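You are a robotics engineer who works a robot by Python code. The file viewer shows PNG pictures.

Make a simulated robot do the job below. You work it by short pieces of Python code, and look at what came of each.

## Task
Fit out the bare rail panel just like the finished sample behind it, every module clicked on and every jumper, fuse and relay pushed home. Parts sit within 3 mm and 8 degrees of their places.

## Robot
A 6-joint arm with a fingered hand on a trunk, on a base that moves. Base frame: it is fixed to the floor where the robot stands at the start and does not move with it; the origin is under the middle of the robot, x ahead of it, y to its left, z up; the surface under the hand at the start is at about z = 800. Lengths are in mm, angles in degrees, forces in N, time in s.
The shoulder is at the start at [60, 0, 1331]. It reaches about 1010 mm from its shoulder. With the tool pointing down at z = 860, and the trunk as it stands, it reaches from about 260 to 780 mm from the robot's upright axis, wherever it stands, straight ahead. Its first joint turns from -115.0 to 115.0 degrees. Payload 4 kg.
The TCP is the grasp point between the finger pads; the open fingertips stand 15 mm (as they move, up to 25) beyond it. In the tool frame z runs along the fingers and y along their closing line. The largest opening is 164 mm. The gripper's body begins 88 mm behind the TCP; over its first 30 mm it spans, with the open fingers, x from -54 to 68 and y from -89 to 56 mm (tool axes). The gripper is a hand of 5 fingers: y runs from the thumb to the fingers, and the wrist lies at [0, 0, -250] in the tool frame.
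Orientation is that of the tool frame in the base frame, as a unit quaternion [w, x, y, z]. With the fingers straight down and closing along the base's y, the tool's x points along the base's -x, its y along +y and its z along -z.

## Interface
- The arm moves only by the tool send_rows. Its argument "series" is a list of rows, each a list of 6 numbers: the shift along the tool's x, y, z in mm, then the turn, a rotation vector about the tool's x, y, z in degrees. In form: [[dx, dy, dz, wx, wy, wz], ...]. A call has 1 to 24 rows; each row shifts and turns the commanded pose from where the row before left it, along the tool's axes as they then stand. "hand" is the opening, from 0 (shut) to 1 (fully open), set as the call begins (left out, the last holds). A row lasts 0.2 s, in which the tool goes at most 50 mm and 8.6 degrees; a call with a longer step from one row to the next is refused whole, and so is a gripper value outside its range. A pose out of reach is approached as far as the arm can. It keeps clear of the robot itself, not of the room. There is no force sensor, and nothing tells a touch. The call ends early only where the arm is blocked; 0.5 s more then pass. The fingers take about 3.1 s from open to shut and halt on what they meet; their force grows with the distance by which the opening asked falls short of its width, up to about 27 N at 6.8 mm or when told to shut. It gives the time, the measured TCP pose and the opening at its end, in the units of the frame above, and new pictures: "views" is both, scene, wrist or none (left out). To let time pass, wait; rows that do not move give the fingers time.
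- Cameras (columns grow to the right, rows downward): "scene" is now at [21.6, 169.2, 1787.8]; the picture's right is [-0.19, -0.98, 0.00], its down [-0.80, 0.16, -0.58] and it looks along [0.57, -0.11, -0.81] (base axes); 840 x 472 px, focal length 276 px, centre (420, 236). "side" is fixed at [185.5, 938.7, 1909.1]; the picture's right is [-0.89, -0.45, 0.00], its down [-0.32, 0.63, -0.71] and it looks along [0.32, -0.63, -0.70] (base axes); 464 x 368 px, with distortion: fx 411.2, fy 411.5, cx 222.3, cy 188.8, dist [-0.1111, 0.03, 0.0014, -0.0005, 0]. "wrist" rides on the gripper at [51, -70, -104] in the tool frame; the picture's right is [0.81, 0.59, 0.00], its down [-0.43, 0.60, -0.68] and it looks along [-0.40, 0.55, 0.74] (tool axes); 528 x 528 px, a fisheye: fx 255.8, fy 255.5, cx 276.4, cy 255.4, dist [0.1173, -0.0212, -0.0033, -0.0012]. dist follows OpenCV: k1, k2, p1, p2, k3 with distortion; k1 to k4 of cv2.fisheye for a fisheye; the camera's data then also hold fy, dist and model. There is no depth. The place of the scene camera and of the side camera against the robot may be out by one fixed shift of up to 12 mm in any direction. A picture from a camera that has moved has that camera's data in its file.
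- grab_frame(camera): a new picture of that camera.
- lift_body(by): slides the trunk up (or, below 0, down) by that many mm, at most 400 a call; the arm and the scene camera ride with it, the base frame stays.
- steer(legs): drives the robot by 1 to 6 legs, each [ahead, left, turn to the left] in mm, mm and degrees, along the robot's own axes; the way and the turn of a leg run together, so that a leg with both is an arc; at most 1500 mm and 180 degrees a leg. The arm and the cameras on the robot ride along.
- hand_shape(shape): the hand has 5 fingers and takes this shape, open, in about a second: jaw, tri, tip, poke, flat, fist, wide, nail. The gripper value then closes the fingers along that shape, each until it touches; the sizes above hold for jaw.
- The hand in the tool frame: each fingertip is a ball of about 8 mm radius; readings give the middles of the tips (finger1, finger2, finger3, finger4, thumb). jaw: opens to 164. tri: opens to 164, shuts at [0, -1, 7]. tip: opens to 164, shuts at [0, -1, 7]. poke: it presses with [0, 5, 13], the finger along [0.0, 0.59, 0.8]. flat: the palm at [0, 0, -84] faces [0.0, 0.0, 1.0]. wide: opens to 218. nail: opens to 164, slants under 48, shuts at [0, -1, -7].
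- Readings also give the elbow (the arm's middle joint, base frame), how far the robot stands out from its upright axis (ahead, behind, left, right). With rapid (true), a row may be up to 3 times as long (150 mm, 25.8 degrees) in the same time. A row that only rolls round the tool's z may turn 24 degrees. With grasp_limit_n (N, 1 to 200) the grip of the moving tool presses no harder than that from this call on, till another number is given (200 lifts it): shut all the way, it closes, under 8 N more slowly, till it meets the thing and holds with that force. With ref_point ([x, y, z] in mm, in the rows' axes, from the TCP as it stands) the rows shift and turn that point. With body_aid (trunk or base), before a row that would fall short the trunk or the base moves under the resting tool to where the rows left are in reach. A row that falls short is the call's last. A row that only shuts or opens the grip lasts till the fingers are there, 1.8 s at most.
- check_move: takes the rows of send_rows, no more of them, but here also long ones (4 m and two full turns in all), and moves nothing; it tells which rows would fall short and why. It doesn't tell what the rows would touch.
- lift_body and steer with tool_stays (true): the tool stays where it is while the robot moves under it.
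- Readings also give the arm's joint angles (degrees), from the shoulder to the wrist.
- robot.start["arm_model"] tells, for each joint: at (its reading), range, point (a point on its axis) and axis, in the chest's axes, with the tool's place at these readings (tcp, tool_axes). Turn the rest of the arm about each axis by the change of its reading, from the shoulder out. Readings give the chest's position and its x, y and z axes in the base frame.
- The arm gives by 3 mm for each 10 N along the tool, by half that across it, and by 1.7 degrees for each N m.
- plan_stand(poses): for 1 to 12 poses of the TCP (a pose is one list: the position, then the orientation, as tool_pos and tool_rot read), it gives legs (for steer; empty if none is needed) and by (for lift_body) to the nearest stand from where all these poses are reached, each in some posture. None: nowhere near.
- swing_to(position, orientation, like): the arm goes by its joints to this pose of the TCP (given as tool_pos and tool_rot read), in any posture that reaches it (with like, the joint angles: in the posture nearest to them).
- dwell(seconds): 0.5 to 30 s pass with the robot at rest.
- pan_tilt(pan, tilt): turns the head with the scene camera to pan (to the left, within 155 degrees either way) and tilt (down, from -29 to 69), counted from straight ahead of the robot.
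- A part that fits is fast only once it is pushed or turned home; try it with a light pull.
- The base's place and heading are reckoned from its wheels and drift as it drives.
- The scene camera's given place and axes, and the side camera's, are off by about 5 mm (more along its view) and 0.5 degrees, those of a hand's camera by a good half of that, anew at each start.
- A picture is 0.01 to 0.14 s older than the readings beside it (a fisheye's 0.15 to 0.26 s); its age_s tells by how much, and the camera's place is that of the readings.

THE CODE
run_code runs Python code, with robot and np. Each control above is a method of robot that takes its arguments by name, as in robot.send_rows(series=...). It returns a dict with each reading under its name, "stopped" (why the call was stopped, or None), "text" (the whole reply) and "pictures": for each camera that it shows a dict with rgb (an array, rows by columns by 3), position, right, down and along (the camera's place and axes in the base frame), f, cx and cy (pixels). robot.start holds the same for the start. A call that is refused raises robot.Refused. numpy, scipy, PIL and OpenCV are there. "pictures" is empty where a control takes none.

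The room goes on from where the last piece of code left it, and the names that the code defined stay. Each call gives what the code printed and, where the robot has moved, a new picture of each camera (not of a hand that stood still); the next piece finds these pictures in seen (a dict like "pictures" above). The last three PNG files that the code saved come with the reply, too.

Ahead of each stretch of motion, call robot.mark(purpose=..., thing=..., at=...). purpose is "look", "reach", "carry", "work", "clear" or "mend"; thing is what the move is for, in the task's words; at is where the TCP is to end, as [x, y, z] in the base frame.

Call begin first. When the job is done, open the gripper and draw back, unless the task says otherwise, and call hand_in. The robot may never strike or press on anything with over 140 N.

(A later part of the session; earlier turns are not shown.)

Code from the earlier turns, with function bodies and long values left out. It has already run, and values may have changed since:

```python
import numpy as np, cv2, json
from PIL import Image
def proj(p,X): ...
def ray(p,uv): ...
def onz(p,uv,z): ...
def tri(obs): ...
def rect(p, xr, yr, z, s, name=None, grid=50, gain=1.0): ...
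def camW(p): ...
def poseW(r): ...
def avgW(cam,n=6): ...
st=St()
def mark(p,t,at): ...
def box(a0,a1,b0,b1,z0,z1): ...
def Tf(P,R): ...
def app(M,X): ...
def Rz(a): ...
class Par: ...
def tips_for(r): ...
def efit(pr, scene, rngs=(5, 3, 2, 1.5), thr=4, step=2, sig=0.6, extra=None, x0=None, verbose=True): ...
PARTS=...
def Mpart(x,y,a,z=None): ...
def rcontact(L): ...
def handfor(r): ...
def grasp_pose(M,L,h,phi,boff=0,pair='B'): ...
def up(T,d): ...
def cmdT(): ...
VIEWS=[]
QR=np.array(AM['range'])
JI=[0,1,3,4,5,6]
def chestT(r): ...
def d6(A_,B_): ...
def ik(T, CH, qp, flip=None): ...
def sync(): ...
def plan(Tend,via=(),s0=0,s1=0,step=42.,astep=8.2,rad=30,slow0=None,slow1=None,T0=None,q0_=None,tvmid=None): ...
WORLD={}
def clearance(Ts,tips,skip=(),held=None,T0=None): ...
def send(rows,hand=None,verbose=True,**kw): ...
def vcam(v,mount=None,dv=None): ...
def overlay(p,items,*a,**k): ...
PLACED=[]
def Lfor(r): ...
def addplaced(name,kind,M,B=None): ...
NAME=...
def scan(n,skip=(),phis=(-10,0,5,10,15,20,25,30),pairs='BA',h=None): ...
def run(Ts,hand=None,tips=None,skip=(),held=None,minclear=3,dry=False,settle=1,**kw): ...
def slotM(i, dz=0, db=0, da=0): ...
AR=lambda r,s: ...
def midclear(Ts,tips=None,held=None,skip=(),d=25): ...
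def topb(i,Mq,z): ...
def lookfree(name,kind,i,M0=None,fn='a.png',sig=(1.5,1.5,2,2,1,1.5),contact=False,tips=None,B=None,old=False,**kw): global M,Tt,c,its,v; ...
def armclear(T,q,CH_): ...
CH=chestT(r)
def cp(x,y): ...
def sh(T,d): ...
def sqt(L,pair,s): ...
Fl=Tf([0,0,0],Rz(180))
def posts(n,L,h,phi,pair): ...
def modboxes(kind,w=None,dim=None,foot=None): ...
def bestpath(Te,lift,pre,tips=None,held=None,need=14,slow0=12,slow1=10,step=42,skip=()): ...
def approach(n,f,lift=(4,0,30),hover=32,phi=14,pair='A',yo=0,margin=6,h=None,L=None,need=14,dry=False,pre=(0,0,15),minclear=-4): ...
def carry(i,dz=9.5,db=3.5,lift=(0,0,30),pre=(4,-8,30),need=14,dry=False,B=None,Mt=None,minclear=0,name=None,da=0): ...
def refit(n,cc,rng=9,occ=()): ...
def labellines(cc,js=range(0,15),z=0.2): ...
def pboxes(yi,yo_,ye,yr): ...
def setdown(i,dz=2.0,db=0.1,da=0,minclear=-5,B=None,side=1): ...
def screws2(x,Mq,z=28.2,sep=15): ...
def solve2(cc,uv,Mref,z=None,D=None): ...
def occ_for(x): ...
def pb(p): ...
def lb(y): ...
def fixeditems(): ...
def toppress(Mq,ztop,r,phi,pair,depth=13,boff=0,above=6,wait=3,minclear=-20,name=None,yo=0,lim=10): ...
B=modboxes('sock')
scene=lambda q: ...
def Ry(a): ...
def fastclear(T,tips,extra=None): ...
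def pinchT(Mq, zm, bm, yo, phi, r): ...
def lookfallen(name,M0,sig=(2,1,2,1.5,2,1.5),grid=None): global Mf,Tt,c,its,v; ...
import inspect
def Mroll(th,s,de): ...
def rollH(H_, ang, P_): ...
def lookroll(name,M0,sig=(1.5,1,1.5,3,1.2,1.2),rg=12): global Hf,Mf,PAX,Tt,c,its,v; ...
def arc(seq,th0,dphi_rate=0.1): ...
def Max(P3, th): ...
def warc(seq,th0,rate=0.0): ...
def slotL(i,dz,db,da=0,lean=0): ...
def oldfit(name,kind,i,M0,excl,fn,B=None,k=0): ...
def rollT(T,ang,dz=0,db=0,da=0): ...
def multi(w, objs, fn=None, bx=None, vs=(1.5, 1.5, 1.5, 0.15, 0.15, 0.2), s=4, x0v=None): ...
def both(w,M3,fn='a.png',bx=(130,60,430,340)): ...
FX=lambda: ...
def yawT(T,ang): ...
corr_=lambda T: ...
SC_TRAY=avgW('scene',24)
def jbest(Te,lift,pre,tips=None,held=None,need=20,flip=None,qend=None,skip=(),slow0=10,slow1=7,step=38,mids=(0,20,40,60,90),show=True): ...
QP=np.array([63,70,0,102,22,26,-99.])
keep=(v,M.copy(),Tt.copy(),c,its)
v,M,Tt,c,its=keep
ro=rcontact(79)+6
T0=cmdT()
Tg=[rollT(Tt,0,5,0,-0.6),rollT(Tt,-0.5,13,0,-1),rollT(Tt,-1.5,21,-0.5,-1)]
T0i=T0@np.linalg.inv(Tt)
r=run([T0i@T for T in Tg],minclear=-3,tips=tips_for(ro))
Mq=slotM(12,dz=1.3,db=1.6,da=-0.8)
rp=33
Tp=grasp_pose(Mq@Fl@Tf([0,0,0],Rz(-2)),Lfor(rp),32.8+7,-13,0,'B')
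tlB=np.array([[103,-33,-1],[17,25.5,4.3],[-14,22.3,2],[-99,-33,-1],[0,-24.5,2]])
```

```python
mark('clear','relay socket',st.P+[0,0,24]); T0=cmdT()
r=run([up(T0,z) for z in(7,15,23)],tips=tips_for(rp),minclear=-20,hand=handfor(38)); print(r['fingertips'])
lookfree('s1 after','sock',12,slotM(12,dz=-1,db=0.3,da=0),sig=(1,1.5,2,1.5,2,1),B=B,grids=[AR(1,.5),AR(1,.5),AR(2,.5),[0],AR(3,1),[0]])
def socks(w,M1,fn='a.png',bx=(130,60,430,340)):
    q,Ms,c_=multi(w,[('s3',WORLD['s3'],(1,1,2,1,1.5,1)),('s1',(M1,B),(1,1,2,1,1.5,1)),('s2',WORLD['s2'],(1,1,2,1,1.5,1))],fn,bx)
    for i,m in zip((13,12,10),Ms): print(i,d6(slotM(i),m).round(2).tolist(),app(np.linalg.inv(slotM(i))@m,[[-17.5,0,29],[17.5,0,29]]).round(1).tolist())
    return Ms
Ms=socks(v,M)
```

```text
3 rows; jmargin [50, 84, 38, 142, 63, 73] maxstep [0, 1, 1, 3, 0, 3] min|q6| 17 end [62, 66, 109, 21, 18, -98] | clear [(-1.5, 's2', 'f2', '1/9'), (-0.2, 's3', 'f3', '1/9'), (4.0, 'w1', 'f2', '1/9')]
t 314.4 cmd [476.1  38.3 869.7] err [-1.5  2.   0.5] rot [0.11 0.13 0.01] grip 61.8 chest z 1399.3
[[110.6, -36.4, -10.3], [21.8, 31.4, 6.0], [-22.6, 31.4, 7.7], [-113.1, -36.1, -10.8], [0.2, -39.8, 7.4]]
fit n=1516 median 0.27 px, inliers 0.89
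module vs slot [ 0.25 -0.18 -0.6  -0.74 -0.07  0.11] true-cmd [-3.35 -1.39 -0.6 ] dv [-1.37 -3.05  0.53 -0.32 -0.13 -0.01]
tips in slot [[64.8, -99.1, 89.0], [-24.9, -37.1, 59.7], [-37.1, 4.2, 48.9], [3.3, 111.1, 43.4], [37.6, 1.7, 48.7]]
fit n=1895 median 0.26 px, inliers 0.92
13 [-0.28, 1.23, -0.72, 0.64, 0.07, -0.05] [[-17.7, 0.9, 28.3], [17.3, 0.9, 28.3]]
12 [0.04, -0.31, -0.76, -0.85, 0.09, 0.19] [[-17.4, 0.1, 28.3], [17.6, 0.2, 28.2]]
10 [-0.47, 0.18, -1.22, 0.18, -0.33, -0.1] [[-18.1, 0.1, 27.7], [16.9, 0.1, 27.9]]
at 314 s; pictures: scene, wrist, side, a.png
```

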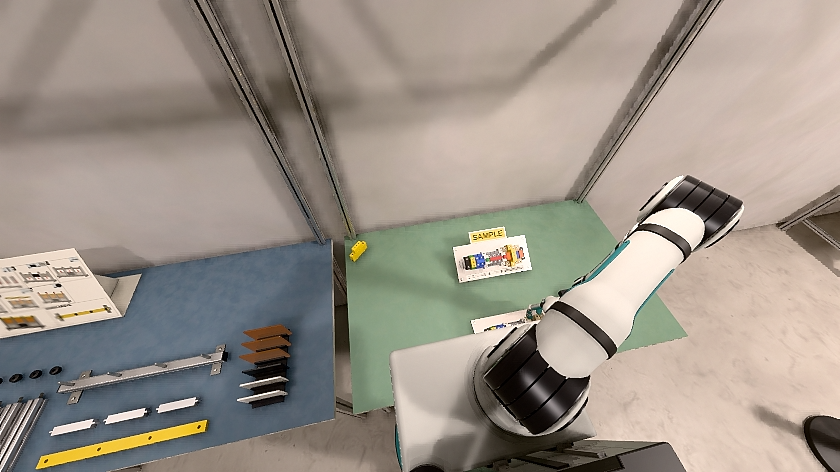

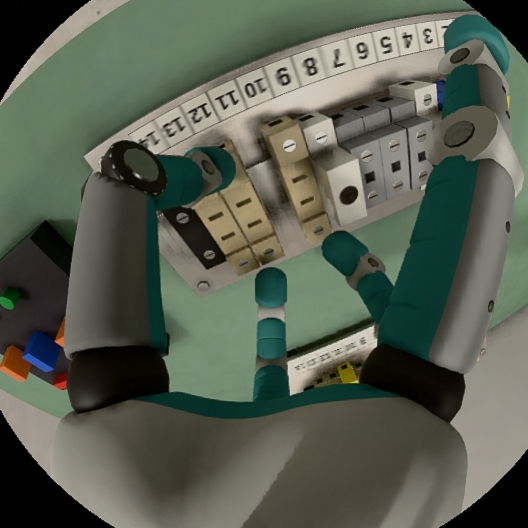

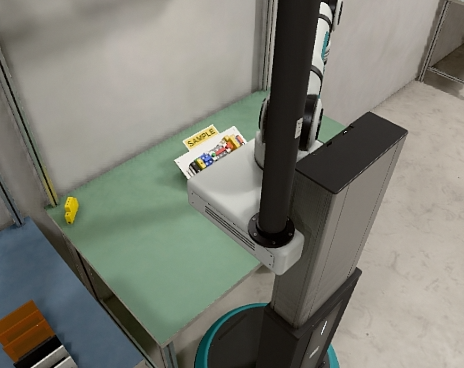

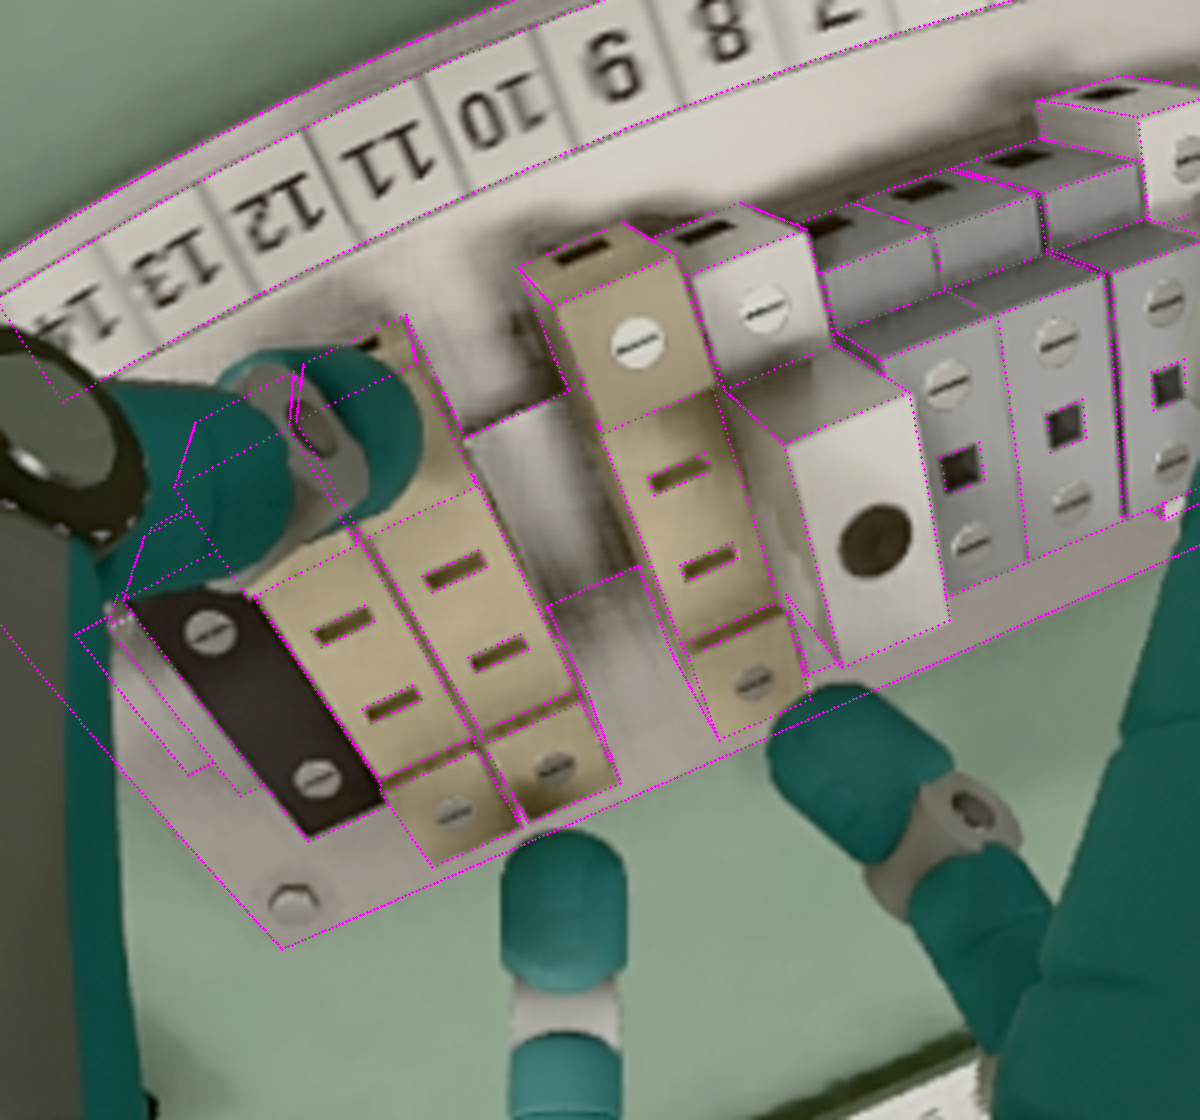

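```python
PLACED[:]=[p for p in PLACED if p[0] not in('s2','s3')]
addplaced('s2','sock',slotM(10,dz=-1.1,db=0.15,da=-0.4),B); addplaced('s3','sock',slotM(13,dz=-1.0,db=1.15,da=-0.4),B); addplaced('s1','sock',slotM(12,dz=-1.0,db=0.15,da=-0.1),B)
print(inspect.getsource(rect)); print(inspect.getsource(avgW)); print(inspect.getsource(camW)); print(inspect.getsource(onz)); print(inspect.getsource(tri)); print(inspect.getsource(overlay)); print(WORLD['tray'],WORLD['sample'])
im=Image.fromarray(SC_TRAY['rgb'].astype(np.uint8)).crop((550,272,640,342)).resize((1260,980),Image.LANCZOS); im.save('a.png')
# which wrist views see the tray
P=np.array([[575,-140,830],[576,-263,830],[509,-150,845],[512,-217,845],[514,-285,845],[445,-180,835],[445,-245,835.]])
for w in VIEWS:
    try:
        c_=vcam(w,dv=w.get('dv')) if 'Tf' in w else w
        U=proj(c_,P); ok=(np.linalg.norm(U-[276,255],axis=1)<290)&(U.min(1)>4)&(U.max(1)<524)
        if ok.sum()>=5: print(w['name'],np.round(c_['position']).tolist(),U.round().astype(int).tolist())
    except Exception as e: print(w['name'],e)
```

```text
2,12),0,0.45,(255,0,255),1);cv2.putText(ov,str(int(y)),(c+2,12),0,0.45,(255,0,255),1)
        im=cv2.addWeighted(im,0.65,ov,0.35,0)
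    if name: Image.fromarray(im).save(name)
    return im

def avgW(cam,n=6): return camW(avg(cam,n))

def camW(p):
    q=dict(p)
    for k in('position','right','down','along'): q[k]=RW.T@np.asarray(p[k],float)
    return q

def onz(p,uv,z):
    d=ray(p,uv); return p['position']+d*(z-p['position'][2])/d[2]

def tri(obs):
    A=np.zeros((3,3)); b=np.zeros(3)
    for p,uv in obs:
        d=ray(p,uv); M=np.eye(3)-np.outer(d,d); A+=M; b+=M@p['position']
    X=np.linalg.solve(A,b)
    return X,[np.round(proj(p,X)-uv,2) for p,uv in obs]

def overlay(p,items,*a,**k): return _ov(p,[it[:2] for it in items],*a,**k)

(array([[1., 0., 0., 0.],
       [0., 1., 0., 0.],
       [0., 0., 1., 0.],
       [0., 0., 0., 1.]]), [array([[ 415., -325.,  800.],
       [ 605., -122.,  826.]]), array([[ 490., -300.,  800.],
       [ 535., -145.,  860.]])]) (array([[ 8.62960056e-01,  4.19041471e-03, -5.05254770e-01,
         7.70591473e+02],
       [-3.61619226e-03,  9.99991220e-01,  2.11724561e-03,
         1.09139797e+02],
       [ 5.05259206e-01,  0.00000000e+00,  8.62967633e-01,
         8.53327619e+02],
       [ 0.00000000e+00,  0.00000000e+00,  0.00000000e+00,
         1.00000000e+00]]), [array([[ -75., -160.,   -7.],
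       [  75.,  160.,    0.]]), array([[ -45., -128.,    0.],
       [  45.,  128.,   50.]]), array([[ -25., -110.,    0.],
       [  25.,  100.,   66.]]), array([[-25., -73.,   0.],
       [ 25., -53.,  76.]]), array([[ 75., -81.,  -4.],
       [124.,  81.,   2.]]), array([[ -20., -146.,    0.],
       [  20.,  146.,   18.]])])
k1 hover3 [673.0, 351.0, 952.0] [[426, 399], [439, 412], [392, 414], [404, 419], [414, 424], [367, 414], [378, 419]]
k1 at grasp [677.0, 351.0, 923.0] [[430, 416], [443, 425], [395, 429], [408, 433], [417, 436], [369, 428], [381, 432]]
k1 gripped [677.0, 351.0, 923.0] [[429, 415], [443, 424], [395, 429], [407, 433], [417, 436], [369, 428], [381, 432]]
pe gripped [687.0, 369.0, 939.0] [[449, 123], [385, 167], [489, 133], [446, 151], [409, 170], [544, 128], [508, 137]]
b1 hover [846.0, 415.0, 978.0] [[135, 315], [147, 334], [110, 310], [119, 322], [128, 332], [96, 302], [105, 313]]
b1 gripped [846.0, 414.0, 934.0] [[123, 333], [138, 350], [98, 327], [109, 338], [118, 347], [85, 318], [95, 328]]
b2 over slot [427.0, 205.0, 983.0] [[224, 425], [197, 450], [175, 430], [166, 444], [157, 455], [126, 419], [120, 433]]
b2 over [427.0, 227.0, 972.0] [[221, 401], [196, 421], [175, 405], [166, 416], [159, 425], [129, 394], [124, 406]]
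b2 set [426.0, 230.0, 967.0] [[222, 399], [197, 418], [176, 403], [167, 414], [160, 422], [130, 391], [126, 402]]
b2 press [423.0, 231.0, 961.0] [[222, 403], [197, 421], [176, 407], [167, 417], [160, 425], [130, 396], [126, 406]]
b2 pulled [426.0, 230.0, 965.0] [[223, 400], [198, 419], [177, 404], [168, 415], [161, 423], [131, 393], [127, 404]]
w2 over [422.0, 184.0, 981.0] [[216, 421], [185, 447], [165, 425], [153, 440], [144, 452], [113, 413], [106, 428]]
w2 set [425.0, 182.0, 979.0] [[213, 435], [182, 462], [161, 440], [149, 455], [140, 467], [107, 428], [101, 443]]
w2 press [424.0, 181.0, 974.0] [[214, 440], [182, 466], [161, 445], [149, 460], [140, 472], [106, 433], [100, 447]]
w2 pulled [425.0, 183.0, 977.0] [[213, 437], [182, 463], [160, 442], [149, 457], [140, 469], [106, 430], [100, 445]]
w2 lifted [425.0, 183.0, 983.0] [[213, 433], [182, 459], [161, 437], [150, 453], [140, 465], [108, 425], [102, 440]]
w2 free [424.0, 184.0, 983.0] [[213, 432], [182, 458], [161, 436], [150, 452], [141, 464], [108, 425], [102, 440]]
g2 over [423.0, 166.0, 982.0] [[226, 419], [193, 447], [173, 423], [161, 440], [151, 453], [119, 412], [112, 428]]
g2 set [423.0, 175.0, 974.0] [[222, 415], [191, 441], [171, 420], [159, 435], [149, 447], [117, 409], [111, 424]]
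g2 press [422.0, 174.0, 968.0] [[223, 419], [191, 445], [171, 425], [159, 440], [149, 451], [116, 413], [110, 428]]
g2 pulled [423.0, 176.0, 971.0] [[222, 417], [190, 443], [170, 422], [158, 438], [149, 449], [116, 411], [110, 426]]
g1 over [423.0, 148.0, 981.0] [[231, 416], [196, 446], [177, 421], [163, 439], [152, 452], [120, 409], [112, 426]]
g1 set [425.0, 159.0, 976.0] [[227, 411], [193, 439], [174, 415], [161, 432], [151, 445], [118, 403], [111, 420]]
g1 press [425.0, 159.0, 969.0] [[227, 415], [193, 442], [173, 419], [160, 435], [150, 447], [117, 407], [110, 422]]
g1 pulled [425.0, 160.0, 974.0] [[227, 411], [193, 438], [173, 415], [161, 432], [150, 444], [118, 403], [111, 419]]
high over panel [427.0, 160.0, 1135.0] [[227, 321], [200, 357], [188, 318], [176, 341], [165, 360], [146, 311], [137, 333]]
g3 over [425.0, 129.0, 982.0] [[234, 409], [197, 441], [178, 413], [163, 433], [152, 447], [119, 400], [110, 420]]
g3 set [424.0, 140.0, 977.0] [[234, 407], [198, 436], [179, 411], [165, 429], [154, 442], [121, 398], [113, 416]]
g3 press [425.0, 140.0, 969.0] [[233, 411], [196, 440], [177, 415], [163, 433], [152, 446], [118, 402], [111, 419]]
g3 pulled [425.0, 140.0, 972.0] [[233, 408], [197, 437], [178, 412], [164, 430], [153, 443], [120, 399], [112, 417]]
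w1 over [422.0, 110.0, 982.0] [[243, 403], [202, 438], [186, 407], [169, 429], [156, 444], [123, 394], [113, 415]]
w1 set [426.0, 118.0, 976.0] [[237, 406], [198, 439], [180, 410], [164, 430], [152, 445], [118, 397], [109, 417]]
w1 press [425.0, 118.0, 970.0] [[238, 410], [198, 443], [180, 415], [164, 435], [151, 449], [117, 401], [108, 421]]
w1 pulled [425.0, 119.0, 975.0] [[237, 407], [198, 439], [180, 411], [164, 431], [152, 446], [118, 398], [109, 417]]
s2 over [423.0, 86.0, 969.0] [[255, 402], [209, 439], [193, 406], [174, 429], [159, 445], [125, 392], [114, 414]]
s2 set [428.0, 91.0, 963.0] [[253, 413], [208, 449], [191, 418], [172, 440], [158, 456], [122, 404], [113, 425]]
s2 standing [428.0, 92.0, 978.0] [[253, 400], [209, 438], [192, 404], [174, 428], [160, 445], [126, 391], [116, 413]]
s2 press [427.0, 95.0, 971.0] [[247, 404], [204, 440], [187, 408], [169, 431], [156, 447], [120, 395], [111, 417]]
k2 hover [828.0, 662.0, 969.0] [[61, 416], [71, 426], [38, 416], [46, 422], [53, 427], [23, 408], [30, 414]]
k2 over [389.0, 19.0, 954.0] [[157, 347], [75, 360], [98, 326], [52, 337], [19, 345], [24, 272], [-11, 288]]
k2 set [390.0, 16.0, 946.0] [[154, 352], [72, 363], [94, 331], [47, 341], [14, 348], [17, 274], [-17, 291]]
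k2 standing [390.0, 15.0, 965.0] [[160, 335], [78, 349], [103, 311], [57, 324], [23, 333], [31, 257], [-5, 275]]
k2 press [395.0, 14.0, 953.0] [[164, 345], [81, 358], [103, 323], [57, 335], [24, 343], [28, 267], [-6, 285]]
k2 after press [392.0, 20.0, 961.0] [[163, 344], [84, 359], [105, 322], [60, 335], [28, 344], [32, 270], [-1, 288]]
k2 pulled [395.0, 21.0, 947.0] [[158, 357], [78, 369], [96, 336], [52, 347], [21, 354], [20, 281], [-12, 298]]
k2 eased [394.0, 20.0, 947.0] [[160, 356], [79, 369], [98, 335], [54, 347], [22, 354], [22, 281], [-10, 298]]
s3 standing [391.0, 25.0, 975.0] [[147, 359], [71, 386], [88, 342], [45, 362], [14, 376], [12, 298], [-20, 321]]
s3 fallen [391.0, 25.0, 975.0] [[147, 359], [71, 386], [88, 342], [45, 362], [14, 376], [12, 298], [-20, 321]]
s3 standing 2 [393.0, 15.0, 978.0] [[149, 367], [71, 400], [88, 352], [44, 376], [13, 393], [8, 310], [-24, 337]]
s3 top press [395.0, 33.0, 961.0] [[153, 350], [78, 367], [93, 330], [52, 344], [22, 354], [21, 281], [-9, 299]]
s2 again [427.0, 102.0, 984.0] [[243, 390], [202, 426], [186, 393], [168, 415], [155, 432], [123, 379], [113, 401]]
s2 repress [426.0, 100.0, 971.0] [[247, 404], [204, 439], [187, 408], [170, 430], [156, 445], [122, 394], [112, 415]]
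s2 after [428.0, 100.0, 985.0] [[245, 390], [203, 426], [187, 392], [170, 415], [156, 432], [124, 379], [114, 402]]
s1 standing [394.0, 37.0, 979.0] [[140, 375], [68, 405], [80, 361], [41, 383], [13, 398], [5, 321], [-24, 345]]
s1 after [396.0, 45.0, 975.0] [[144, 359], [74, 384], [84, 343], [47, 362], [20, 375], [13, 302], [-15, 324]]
at 314 s; pictures: a.png
```

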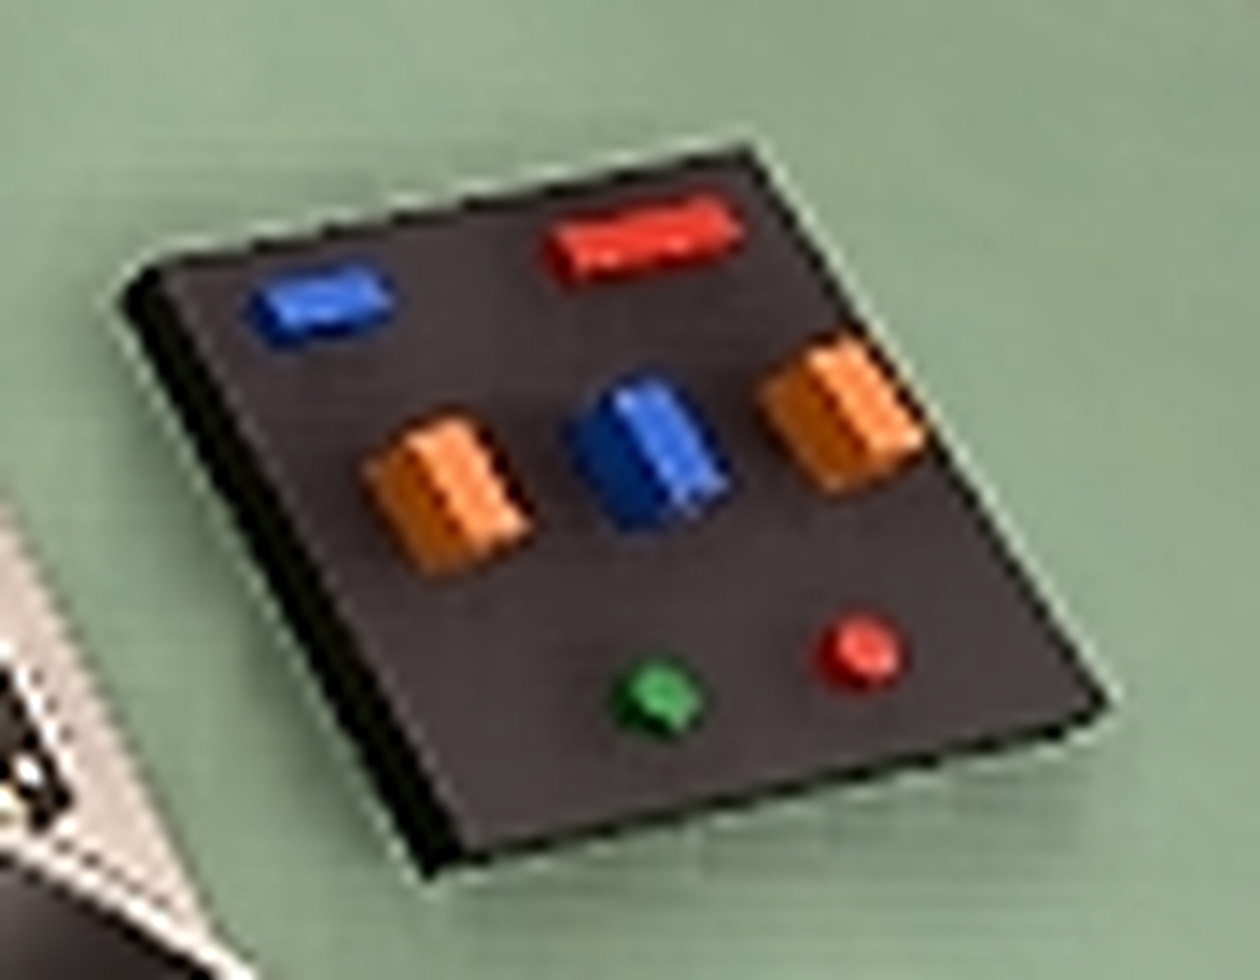

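```python
def V(n,k=-1): return [w for w in VIEWS if w['name']==n][k]
def cV(n,k=-1):
    w=V(n,k); return vcam(w,dv=w.get('dv'))
def tile(lst,s,g=0.65):
    ims=[]
    for n,bx in lst:
        w=V(n); im=Image.fromarray((255*(np.clip(w['rgb'],0,255)/255)**g).astype(np.uint8)).crop(bx).resize(((bx[2]-bx[0])*s,(bx[3]-bx[1])*s),Image.BICUBIC); a=np.array(im).copy()
        for x in range(-(-bx[0]//10)*10,bx[2],10): cv2.putText(a,str(x),((x-bx[0])*s,10),0,0.33,(255,255,0),1); a[12:18,int((x-bx[0]+.5)*s)]=(255,255,0)
        for y in range(-(-bx[1]//10)*10,bx[3],10): cv2.putText(a,str(y),(0,(y-bx[1])*s+8),0,0.33,(255,255,0),1); a[int((y-bx[1]+.5)*s),22:28]=(255,255,0)
        ims.append(a)
    return np.hstack(ims)
Image.fromarray(tile([('high over panel',(110,280,260,400))],8)).save('a.png')
Image.fromarray(tile([('k2 standing',(0,190,100,370)),('s1 after',(0,210,100,390))],6)).save('b.png')
Image.fromarray(tile([('s2 again',(150,330,270,420))],8)).save('c.png')
```

```text
at 314 s; pictures: a.png, b.png, c.png
```

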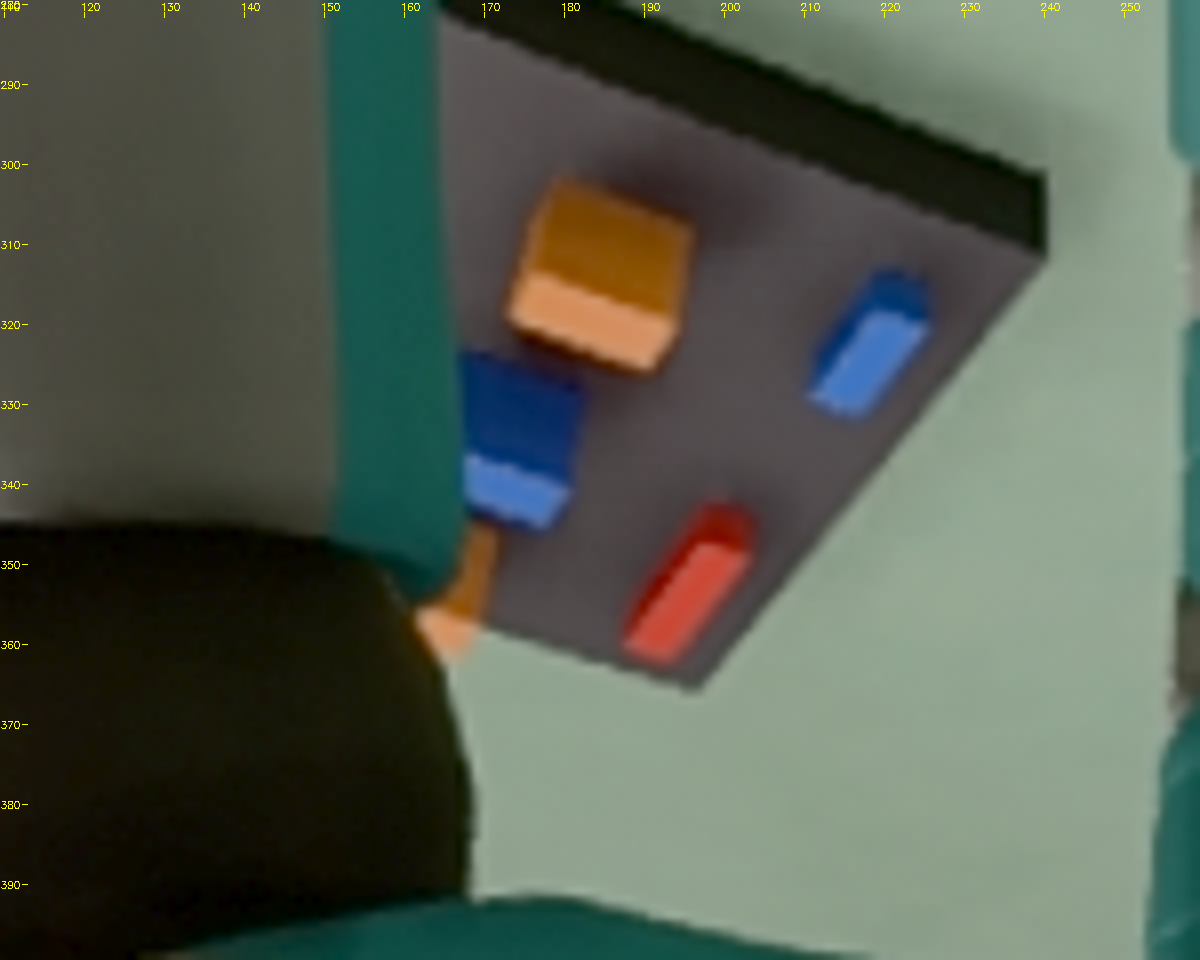

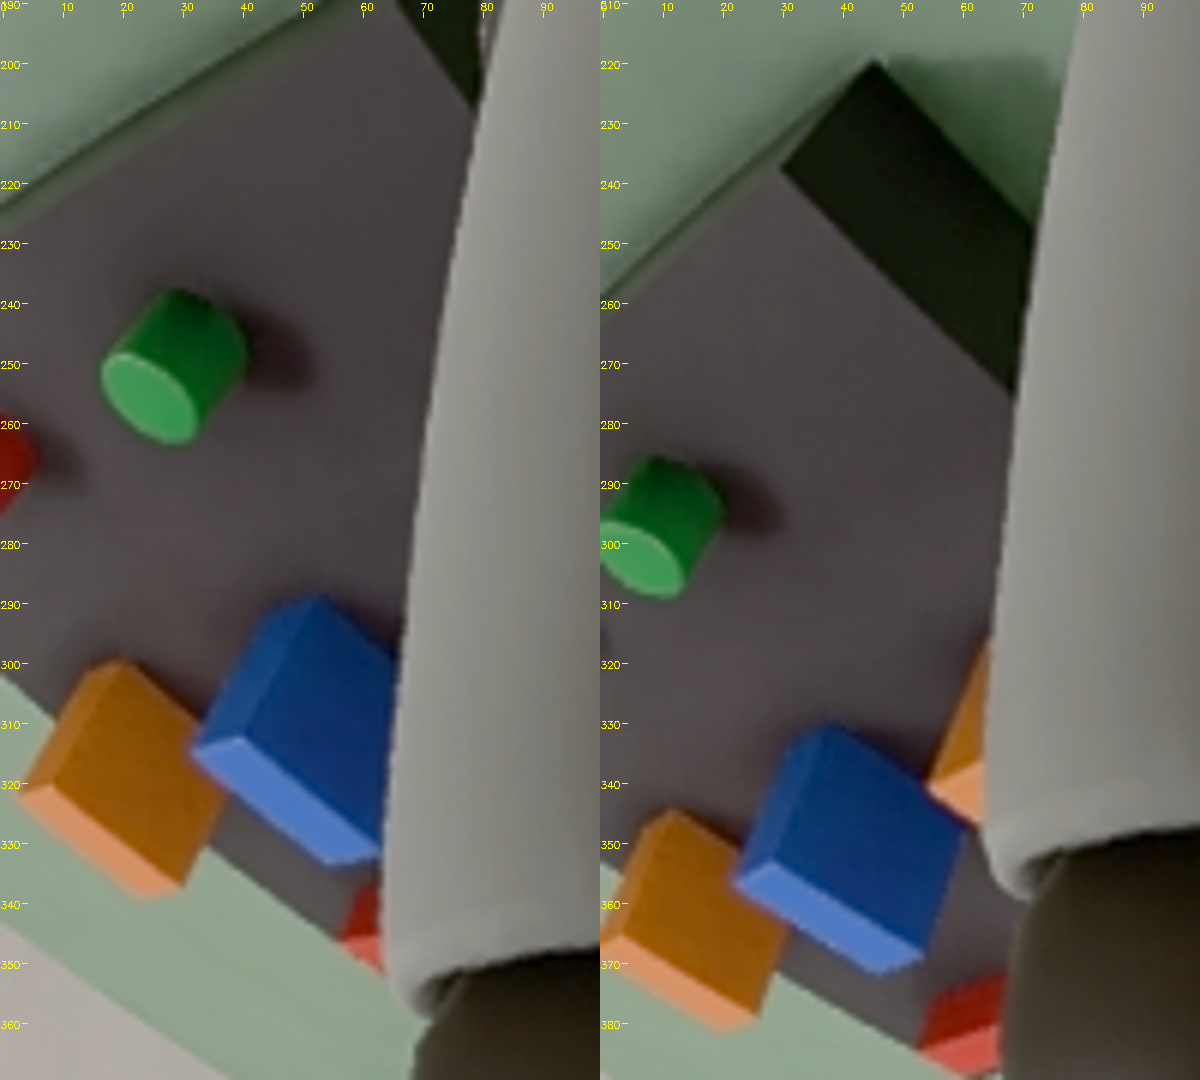

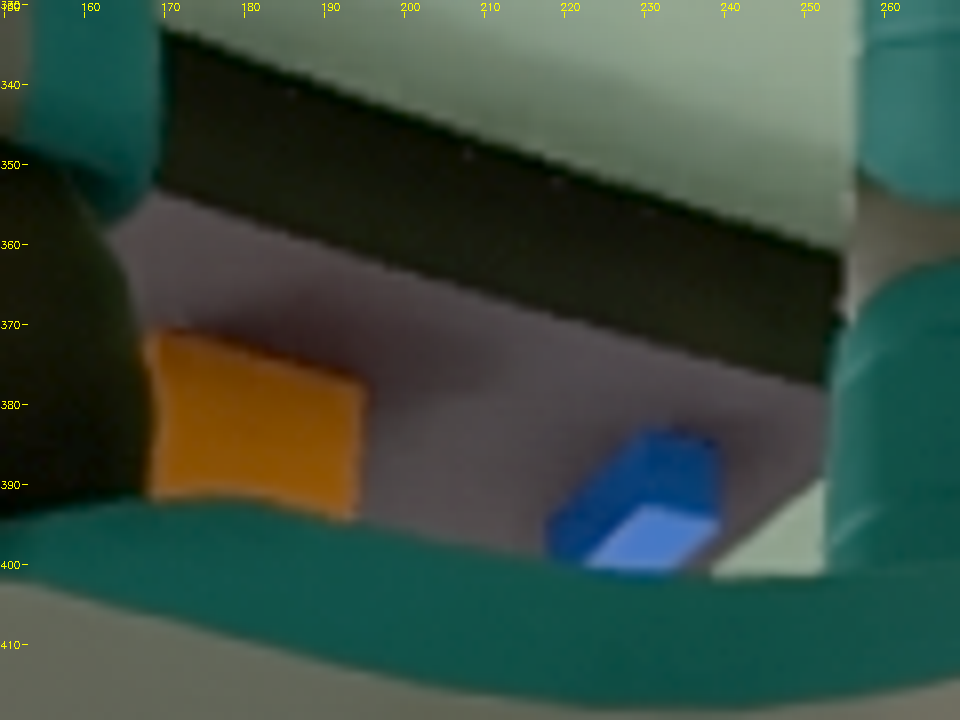

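```python
ch=cV('high over panel'); px=lambda x,y,o=(110,280),s=8:np.array([x/s+o[0]-.5,y/s+o[1]-.5])
def hgt(c_,uv,P):
    d=ray(c_,uv); t=np.dot(P[:2]-c_['position'][:2],d[:2])/np.dot(d[:2],d[:2]); return c_['position'][2]+t*d[2]
P0=onz(ch,px(1045,172),800.4); zt=hgt(ch,px(1047,255),P0); print(P0,zt,onz(ch,px(698,690),zt))
c2=cV('s1 after'); Pn=onz(c2,px(875-600,60,(0,210),6),800.4); print(Pn,hgt(c2,px(780-600,168,(0,210),6),Pn))
Pa=onz(ch,px(557,175),zt); Pb=onz(ch,px(695,228),zt); zr=hgt(ch,px(527,272),Pa); print('relay',Pa,Pb,zr,[onz(ch,px(*p),zr).round(1) for p in((527,272),(677,318),(652,372),(507,322))])
Pa=onz(ch,px(880,268),zt); zj=hgt(ch,px(878,310),Pa); print('bj',Pa,zj,[onz(ch,px(*p),zj).round(1) for p in((878,310),(930,320),(858,418),(807,400))])
Pa=onz(ch,px(707,502),zt); zj=hgt(ch,px(702,540),Pa); print('rj',Pa,zj,[onz(ch,px(*p),zj).round(1) for p in((702,540),(750,553),(672,662),(622,648))])
c3=cV('k2 standing'); p3=lambda x,y:px(x,y,(0,190),6)
Pa=onz(c3,p3(315,593),zt); z3=hgt(c3,p3(243,737),Pa); print('blue relay',Pa,z3,[onz(c3,p3(*p),z3).round(1) for p in((243,737),(192,750),(330,866))])
Pa=onz(c3,p3(122,660),zt); z3=hgt(c3,p3(52,785),Pa); print('or2',Pa,z3,[onz(c3,p3(*p),z3).round(1) for p in((52,785),(17,797),(145,900),(183,886))])
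print('green top',[onz(c3,p3(150,398),z).round(1) for z in (835,838,841)],'base',onz(c3,p3(200,335),zt))
```

```text
[ 585.89699416 -112.97017277  800.4       ] 826.0778587671551 [ 584.89918366 -300.57623089  826.07785877]
[ 416.21338707 -116.52044201  800.4       ] 825.4585133500984
relay [ 486.93751859 -141.17777959  826.07785877] [ 517.64248785 -141.13315279  826.07785877] 853.8061166003449 [array([ 485.7, -141.4,  853.8]), array([ 516.3, -138.9,  853.8]), array([ 518. , -156.3,  853.8]), array([ 487.2, -156.9,  853.8])]
bj [ 556.64789068 -133.15915999  826.07785877] 838.1763890257682 [array([ 556.8, -133.1,  838.2]), array([ 567.6, -130.7,  838.2]), array([ 568.2, -166.2,  838.2]), array([ 555.9, -166.1,  838.2])]
rj [ 555.89781189 -224.50801759  826.07785877] 837.2168317811384 [array([ 555.8, -224.5,  837.2]), array([ 567.6, -223.8,  837.2]), array([ 568.7, -275.3,  837.2]), array([ 555.6, -275.7,  837.2])]
blue relay [ 485.2192092  -205.42366553  826.07785877] 852.6991486862697 [array([ 486.2, -205. ,  852.7]), array([ 486. , -219. ,  852.7]), array([ 516.4, -220.8,  852.7])]
or2 [ 485.34514584 -265.26281338  826.07785877] 852.2998771799272 [array([ 485.6, -265.2,  852.3]), array([ 486.1, -279.7,  852.3]), array([ 516.8, -281.1,  852.3]), array([ 515. , -264.7,  852.3])]
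green top [array([ 441.9, -186.2,  835. ]), array([ 440.7, -181.5,  838. ]), array([ 439.5, -176.9,  841. ])] base [ 440.58570255 -180.76657199  826.07785877]
at 314 s; pictures: none, as the robot has not moved
```

```python
ZT=825.7
views=['high over panel','k2 standing','s1 after','s2 again','s3 standing 2','k2 after press','s2 after']
pr=Par(); pr.add('tray',[416,586,-300.6,-114,ZT],3); pr.add('ty',0,1); pr.add('rd',[31,15.5,27.5],2); pr.add('jd',[33,51,12,12],2)
TI={'r1':(501.5,-149),'r2':(501.3,-212.5),'r3':(501,-273),'jb':(562,-149.5),'jr':(562,-250)}
for k,p in TI.items(): pr.add(k,[p[0],p[1],0],(3,3,2))
for n in views: pr.add(n,np.zeros(6),(.7,.7,.7,.12,.12,.12))
def trayitems(q):
    t=q['tray']; o=[(Tf([501,-207,0],Rz(q['ty'])),[box(t[0]-501,t[1]-501,t[2]+207,t[3]+207,800.4,t[4])])]
    for k in TI:
        d=q['rd'] if k[0]=='r' else (q['jd'][2],q['jd'][0 if k=='jb' else 1],q['jd'][3])
        o.append((Tf([q[k][0],q[k][1],t[4]],Rz(q[k][2])),[box(-d[0]/2,d[0]/2,-d[1]/2,d[1]/2,0,d[2])]))
    return o
sc=lambda q:[(vcam(V(n),dv=V(n).get('dv',np.zeros(6))+q[n]),trayitems(q),[]) for n in views]
q=efit(pr,sc,(3,2,1.5),thr=4,step=2)
for k in ['tray','ty','rd','jd',*TI]: print(k,np.round(q[k],2),np.round(q['_sd'][k],2))
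QT=q; c_,it_,_=sc(q)[0]; overlay(c_,it_,'a.png',8,bx=(150,280,260,380),gamma=0.7,both=False)
CH0=CH.copy(); CH=sh(CH0,[0,0,-160]); scan('y'); CH=CH0
```

```text
fit n=586 median 0.11 px, inliers 0.98
tray [ 415.65  585.74 -304.93 -116.22  825.89] [0.36 0.48 0.97 0.38 0.17]
ty -0.41 0.12
rd [29.65 16.02 27.04] [0.26 0.35 0.17]
jd [31.7  50.56 12.37 12.28] [0.91 1.3  0.3  0.33]
r1 [ 5.0192e+02 -1.5210e+02  6.0000e-02] [0.5  0.56 1.3 ]
r2 [ 5.0122e+02 -2.1229e+02 -4.3000e-01] [0.46 0.68 1.48]
r3 [ 500.74 -272.26    1.56] [0.44 0.79 0.65]
jb [ 562.01 -152.58    0.96] [0.47 0.7  1.01]
jr [ 561.52 -252.37    0.58] [0.56 1.05 0.82]
y B 180 0 [-25, 75, 43, 0, 62, -130] (13.1, 'wall', 'f4') (14.2, 'wall', 'f4')
y B 180 5 [-24, 70, 53, 2, 52, -132] (13.4, 'wall', 'f4') (14.3, 'wall', 'f4')
y B 180 10 [-24, 67, 61, 6, 44, -135] (13.6, 'wall', 'f4') (14.4, 'wall', 'f4')
y B 180 15 [-23, 64, 67, 10, 36, -140] (14.0, 'wall', 'f4') (14.5, 'wall', 'f4')
y B 180 20 [-22, 62, 72, 17, 28, -147] (14.1, 'wall', 'f4') (14.7, 'wall', 'f4')
y B 180 25 [-21, 61, 77, 29, 22, -158] (14.3, 'wall', 'f4') (15.4, 'wall', 'f4')
y B 180 30 [-21, 60, 81, 48, 17, -178] (14.4, 'wall', 'f4') (16.7, 'wall', 'f4')
y A 0 0 [-25, 75, 43, 0, 62, 86] (13.1, 'wall', 'f1') (14.2, 'wall', 'f1')
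y A 0 5 [-24, 70, 53, 2, 52, 84] (13.4, 'wall', 'f1') (14.3, 'wall', 'f1')
y A 0 10 [-24, 67, 61, 6, 44, 81] (13.6, 'wall', 'f1') (14.4, 'wall', 'f1')
y A 0 15 [-23, 64, 67, 10, 36, 76] (14.0, 'wall', 'f1') (14.5, 'wall', 'f1')
y A 0 20 [-22, 62, 72, 17, 28, 69] (14.1, 'wall', 'f1') (14.7, 'wall', 'f1')
y A 0 25 [-21, 61, 77, 29, 22, 58] (14.3, 'wall', 'f1') (15.4, 'wall', 'f1')
y A 0 30 [-21, 60, 81, 48, 17, 38] (14.4, 'wall', 'f1') (16.7, 'wall', 'f1')
at 314 s; pictures: a.png
```

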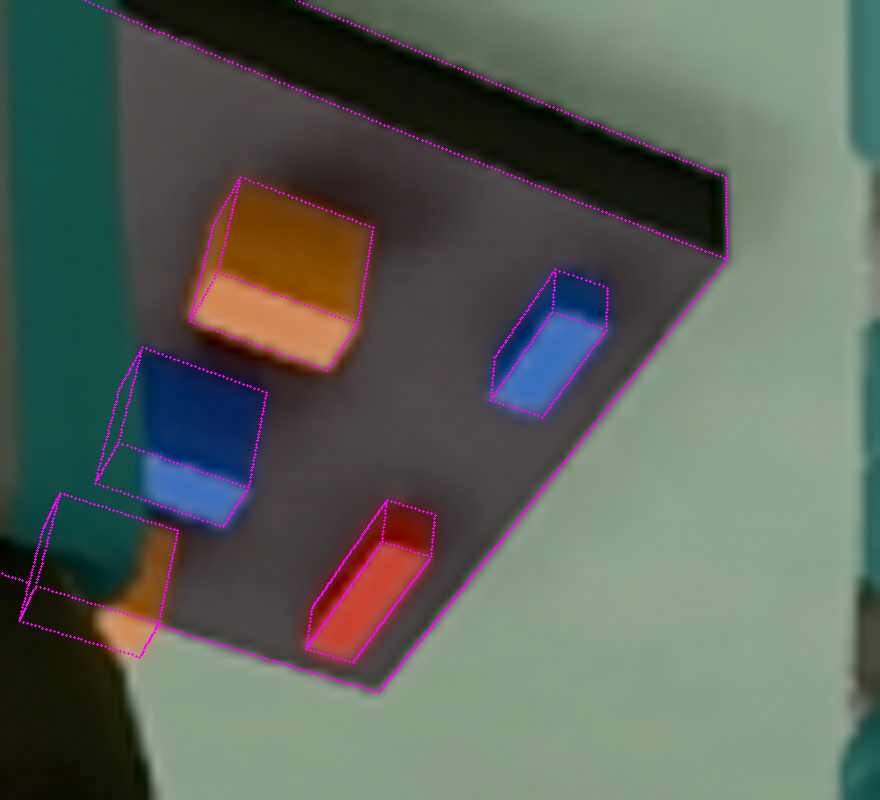

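```python
ZT=825.9; RD=(29.7,16.0,27.0)
def relB(d=RD,bl=0): 
    o=[box(-d[0]/2,d[0]/2,-d[1]/2,d[1]/2,0,d[2])]
    if bl: o+=[box(s*8-1,s*8+1,-3.5,3.5,-bl,0) for s in(-1,1)]
    return o
WORLD['tray']=(np.eye(4),[box(415,586,-305,-116,800,ZT)])
for k in('r1','r2','r3'): WORLD[k]=(Tf([QT[k][0],QT[k][1],ZT],Rz(180-0.4)),relB())
WORLD['jb']=(Tf([562,-152.6,ZT],Rz(180-.4)),[box(-6.2,6.2,-16,16,0,12.3)]); WORLD['jr']=(Tf([561.5,-252.4,ZT],Rz(180-.4)),[box(-6.2,6.2,-25.3,25.3,0,12.3)])
WORLD['fg']=(Tf([441.3,-182,ZT],Rz(180)),[box(-7.5,7.5,-7.5,7.5,0,12.5)]); WORLD['fr']=(Tf([441,-242,ZT],Rz(180)),[box(-7.5,7.5,-7.5,7.5,0,12.5)])
def gp(Mo,L,h,phi,pair,yo=0,boff=0): return grasp_pose(Mo@Fl@Tf([0,0,0],Rz(yo)),L,h,-phi,-boff,pair)
def relM(i,dz=0,db=0,da=0):
    Ms_=WORLD[{10:'s2',12:'s1',13:'s3'}[i]][0]; return Ms_@Tf([da,db,29+dz],np.eye(3))
for pair in 'AB':
  for phi in(4,8,12,16):
    L=RD[0]; Tk=gp(WORLD['r3'][0],L,21,phi,pair); Tp=gp(relM(10),L,21,phi,pair); ro=rcontact(L)+6
    print(pair,phi,'pick',[x[:3] for x in clearance([up(Tk,15),Tk],tips_for(ro),skip=('r3',))[:1]+clearance([Tk],sqt(L,pair,1),skip=('r3',))[:1]],np.round(ik(Tk,CH,QP)[JI]).tolist(),
      '| place',[x[:3] for x in clearance([up(Tp,15),up(Tp,-3)],sqt(L,pair,1))[:3]+clearance([Tp],tips_for(ro))[:1]],np.round(ik(Tp,CH,QP)[JI]).tolist())
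```

```text
A 4 pick [(10.8, 'tray', 'f3'), (11.6, 'tray', 'f3')] [71.0, 96.0, 32.0, 2.0, 55.0, -53.0] | place [(-5.9, 'w2', 'f1'), (2.5, 'w1', 'th'), (4.7, 'g2', 'f1'), (4.7, 'w1', 'th')] [57.0, 64.0, 117.0, 41.0, 3.0, -80.0]
Traceback (most recent call last):
  File "code228", line 16, in <module>
    print(pair,phi,'pick',[x[:3] for x in clearance([up(Tk,15),Tk],tips_for(ro),skip=('r3',))[:1]+clearance([Tk],sqt(L,pair,1),skip=('r3',))[:1]],np.round(ik(Tk,CH,QP)[JI]).tolist(),
                                                                                                                                                           ~~~~~~~~~~~~^^^^
TypeError: 'NoneType' object is not subscriptable
at 314 s; pictures: none, as the robot has not moved
```

```python
def qq(T,CH_,ref=QP):
    q=ik(T,CH_,ref)
    return 'X' if q is None else (np.round(q[JI]).astype(int).tolist(),armclear(T,None,CH_))
L=RD[0]; ky,xy,yy,ay=PARTS['y']
for dz in(-80,-120,-160):
    C_=sh(CH0,[0,0,dz]); print('trunk',dz)
    print('  y pick',qq(grasp_pose(Mpart(xy,yy,ay),48.3,55,-12,pair='A'),C_),'place',qq(up(gp(slotM(11),48.3,55,12,'A'),45),C_))
    for k,i,pair,phi in(('r3',10,'A',12),('r2',12,'A',10),('r1',13,'A',6),('r1',13,'B',10)):
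        print('  ',k,pair,qq(up(gp(WORLD[k][0],L,21,phi,pair),25),C_),qq(up(gp(relM(i),L,21,phi,pair),20),C_),qq(gp(relM(i),L,21,phi,pair),C_))
for pair in 'AB':
  for phi in(8,12,16):
    Tk=gp(WORLD['r3'][0],L,21,phi,pair); Tp=gp(relM(10),L,21,phi,pair); ro=rcontact(L)+6
    print(pair,phi,'pick',[x[:3] for x in clearance([up(Tk,15),Tk],tips_for(ro),skip=('r3',))[:1]+clearance([Tk],sqt(L,pair,1),skip=('r3',))[:1]],
      '| place',[x[:3] for x in clearance([up(Tp,15),up(Tp,-3)],sqt(L,pair,1))[:3]+clearance([Tp],tips_for(ro))[:1]])
print(QR[JI])
```

```text
trunk -80
  y pick ([-23, 75, 57, 8, 37, 79], (471, 213)) place ([62, 45, 120, 13, 25, -56], (126, 102))
   r3 A ([72, 87, 34, 4, 70, -55], (434, 105)) ([60, 50, 121, 17, 21, -59], (114, 86)) ([60, 53, 119, 18, 19, -60], (118, 85))
   r2 A ([70, 73, 64, 4, 53, -54], (372, 162)) ([62, 50, 117, 13, 22, -56], (138, 103)) ([62, 53, 116, 14, 20, -57], (141, 100))
   r1 A ([67, 63, 84, 4, 38, -52], (304, 173)) ([62, 50, 117, 9, 18, -53], (143, 104)) ([62, 53, 116, 10, 17, -53], (145, 101))
   r1 B ([67, 64, 84, 6, 42, -90], (302, 173)) ([62, 50, 117, 12, 22, -92], (142, 106)) ([62, 53, 115, 13, 21, -93], (145, 103))
trunk -120
  y pick ([-23, 70, 61, 8, 38, 79], (471, 230)) place ([62, 39, 123, 12, 29, -54], (119, 111))
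   r3 A ([72, 81, 41, 4, 70, -55], (427, 131)) ([60, 43, 124, 15, 24, -56], (107, 92)) ([60, 46, 123, 16, 22, -57], (111, 88))
   r2 A ([70, 68, 67, 4, 55, -54], (366, 182)) ([62, 44, 120, 11, 25, -54], (132, 109)) ([62, 47, 119, 12, 23, -55], (135, 105))
   r1 A ([67, 58, 87, 4, 40, -52], (300, 187)) ([62, 44, 120, 7, 22, -51], (139, 110)) ([62, 47, 119, 8, 20, -52], (141, 107))
   r1 B ([67, 58, 86, 6, 45, -89], (296, 188)) ([62, 44, 120, 11, 26, -90], (136, 112)) ([62, 47, 118, 11, 24, -91], (139, 108))
trunk -160
  y pick ([-23, 66, 63, 7, 40, 79], (471, 245)) place ([62, 33, 125, 10, 34, -53], (117, 123))
   r3 A ([72, 76, 45, 4, 71, -55], (423, 154)) ([60, 36, 126, 13, 28, -54], (101, 99)) ([60, 40, 125, 14, 26, -55], (104, 94))
   r2 A ([70, 63, 70, 4, 57, -54], (362, 200)) ([62, 38, 122, 10, 29, -53], (127, 118)) ([62, 41, 121, 10, 27, -54], (129, 114))
   r1 A ([67, 53, 89, 3, 43, -51], (297, 202)) ([62, 37, 122, 6, 26, -50], (136, 120)) ([62, 40, 121, 7, 24, -51], (137, 115))
   r1 B ([67, 53, 89, 5, 47, -89], (291, 202)) ([62, 38, 122, 9, 30, -89], (130, 122)) ([62, 41, 121, 10, 28, -89], (133, 117))
A 8 pick [(8.6, 'tray', 'f3'), (10.2, 'tray', 'f3')] | place [(0.3, 'w2', 'f1'), (2.5, 'w1', 'th'), (6.2, 's2', 'f2'), (4.7, 'w1', 'th')]
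A 12 pick [(6.4, 'tray', 'f3'), (8.8, 'tray', 'f3')] | place [(2.5, 'w1', 'th'), (6.1, 's2', 'f2'), (6.4, 'w2', 'f1'), (2.8, 's1', 'f3')]
A 16 pick [(4.3, 'tray', 'f3'), (7.4, 'tray', 'f3')] | place [(2.5, 'w1', 'th'), (6.1, 's2', 'f2'), (6.5, 's1', 'f3'), (0.7, 's1', 'f3')]
B 8 pick [(11.2, 'r2', 'f2'), (13.0, 'tray', 'f3')] | place [(-8.1, 'w1', 'f2'), (-0.1, 'g3', 'f2'), (4.0, 'k2', 'f4'), (-3.6, 'w1', 'f2')]
B 12 pick [(12.5, 'r2', 'f2'), (13.1, 'tray', 'f3')] | place [(-8.1, 'w1', 'f2'), (-0.4, 'k2', 'f4'), (0.8, 'g3', 'f2'), (-3.3, 'w1', 'f2')]
B 16 pick [(12.5, 'tray', 'f3'), (13.1, 'tray', 'f3')] | place [(-8.0, 'w1', 'f2'), (-2.4, 'k2', 'f4'), (0.7, 'panel', 'f4'), (-2.2, 'w1', 'f2')]
[[-112.  112.]
 [ -18.  155.]
 [   2.  147.]
 [-164.  164.]
 [ -81.   81.]
 [-172.  172.]]
at 314 s; pictures: none, as the robot has not moved
```

```python
NAME['r']='relay'; L=RD[0]; ro=rcontact(L)+6
Tk=gp(WORLD['r3'][0],L,21,11,'A'); Tw=sh(Tk,[0,75,62]); print(qq(Tw,CH))
Ts=plan(Tw,via=[st.P+[0,-8,42]],slow0=12,slow1=None,s0=15)
print(midclear(Ts,tips_for(38))[:3])
mark('reach','orange relay',Tk[:3,3])
r=run(Ts,hand=handfor(ro),tips=tips_for(38),minclear=3,settle=0)
P_before=cmdT()
r=robot.lift_body(by=-150,tool_stays=True); print(r['text'])
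st.r=r; CH=chestT(r); print(poseW(r)[0]-P_before[:3,3]); print(d6(P_before,sync()).round(2))
```

```text
([69, 77, 62, 5, 51, -55], (368, 144))
[(40.8, 'r1', 'f3', '32/46'), (41.0, 'r2', 'f3', '45/46'), (50.3, 's3', 'f3', '1/46')]
8 rows; jmargin [43, 78, 37, 144, 30, 75] maxstep [2, 5, 11, 4, 6, 7] min|q6| 18 end [69, 77, 62, 5, 51, -55] | clear [(8.8, 'w1', 'f2', '1/24'), (15.7, 's1', 'f3', '1/24'), (16.6, 's3', 'f3', '1/24')]
t 316.5 cmd [ 500.7 -205.8  913.9] err [ 0.5 -1.6 -0.6] rot [ 0.12  0.12 -0.14] grip 45.1 chest z 1400.0
time: 319.2
tool_pos: [403.4, -360.6, 916.1]
tool_rot: [-0.068, 0.894, 0.437, 0.067]
grip_width: 45.1
shape: tip
fingertips: [[111.3, -36.6, -10.2], [18.0, 24.1, 6.5], [-17.7, 26.2, 6.0], [-110.1, -36.3, -9.2], [0.0, -30.0, 7.3]]
joint angles: [69.4, 57.8, 0.0, 75.0, 4.4, 57.6, -53.9]
elbow: [381.6, -83.4, 1406.9]
trunk travel left (down, up): [-779.0, 211.0]
robot x, y, heading: [318.4, 260.5, -19.7]
stands out: [357.0, 338.0, 308.0, 664.0]
chest position: [321.3, 256.0, 1250.9]
chest axes: [[0.9415, -0.3371, -0.0006], [0.3371, 0.9415, 0.0015], [0.0, -0.0016, 1.0]]
head pan, tilt: [-11.2, 54.5]
[-0.04555185  0.53109017  2.2365421 ]
[-0.1  -0.22 -0.61  0.02  0.06 -0.18]
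at 319 s; pictures: scene, wrist, side
```

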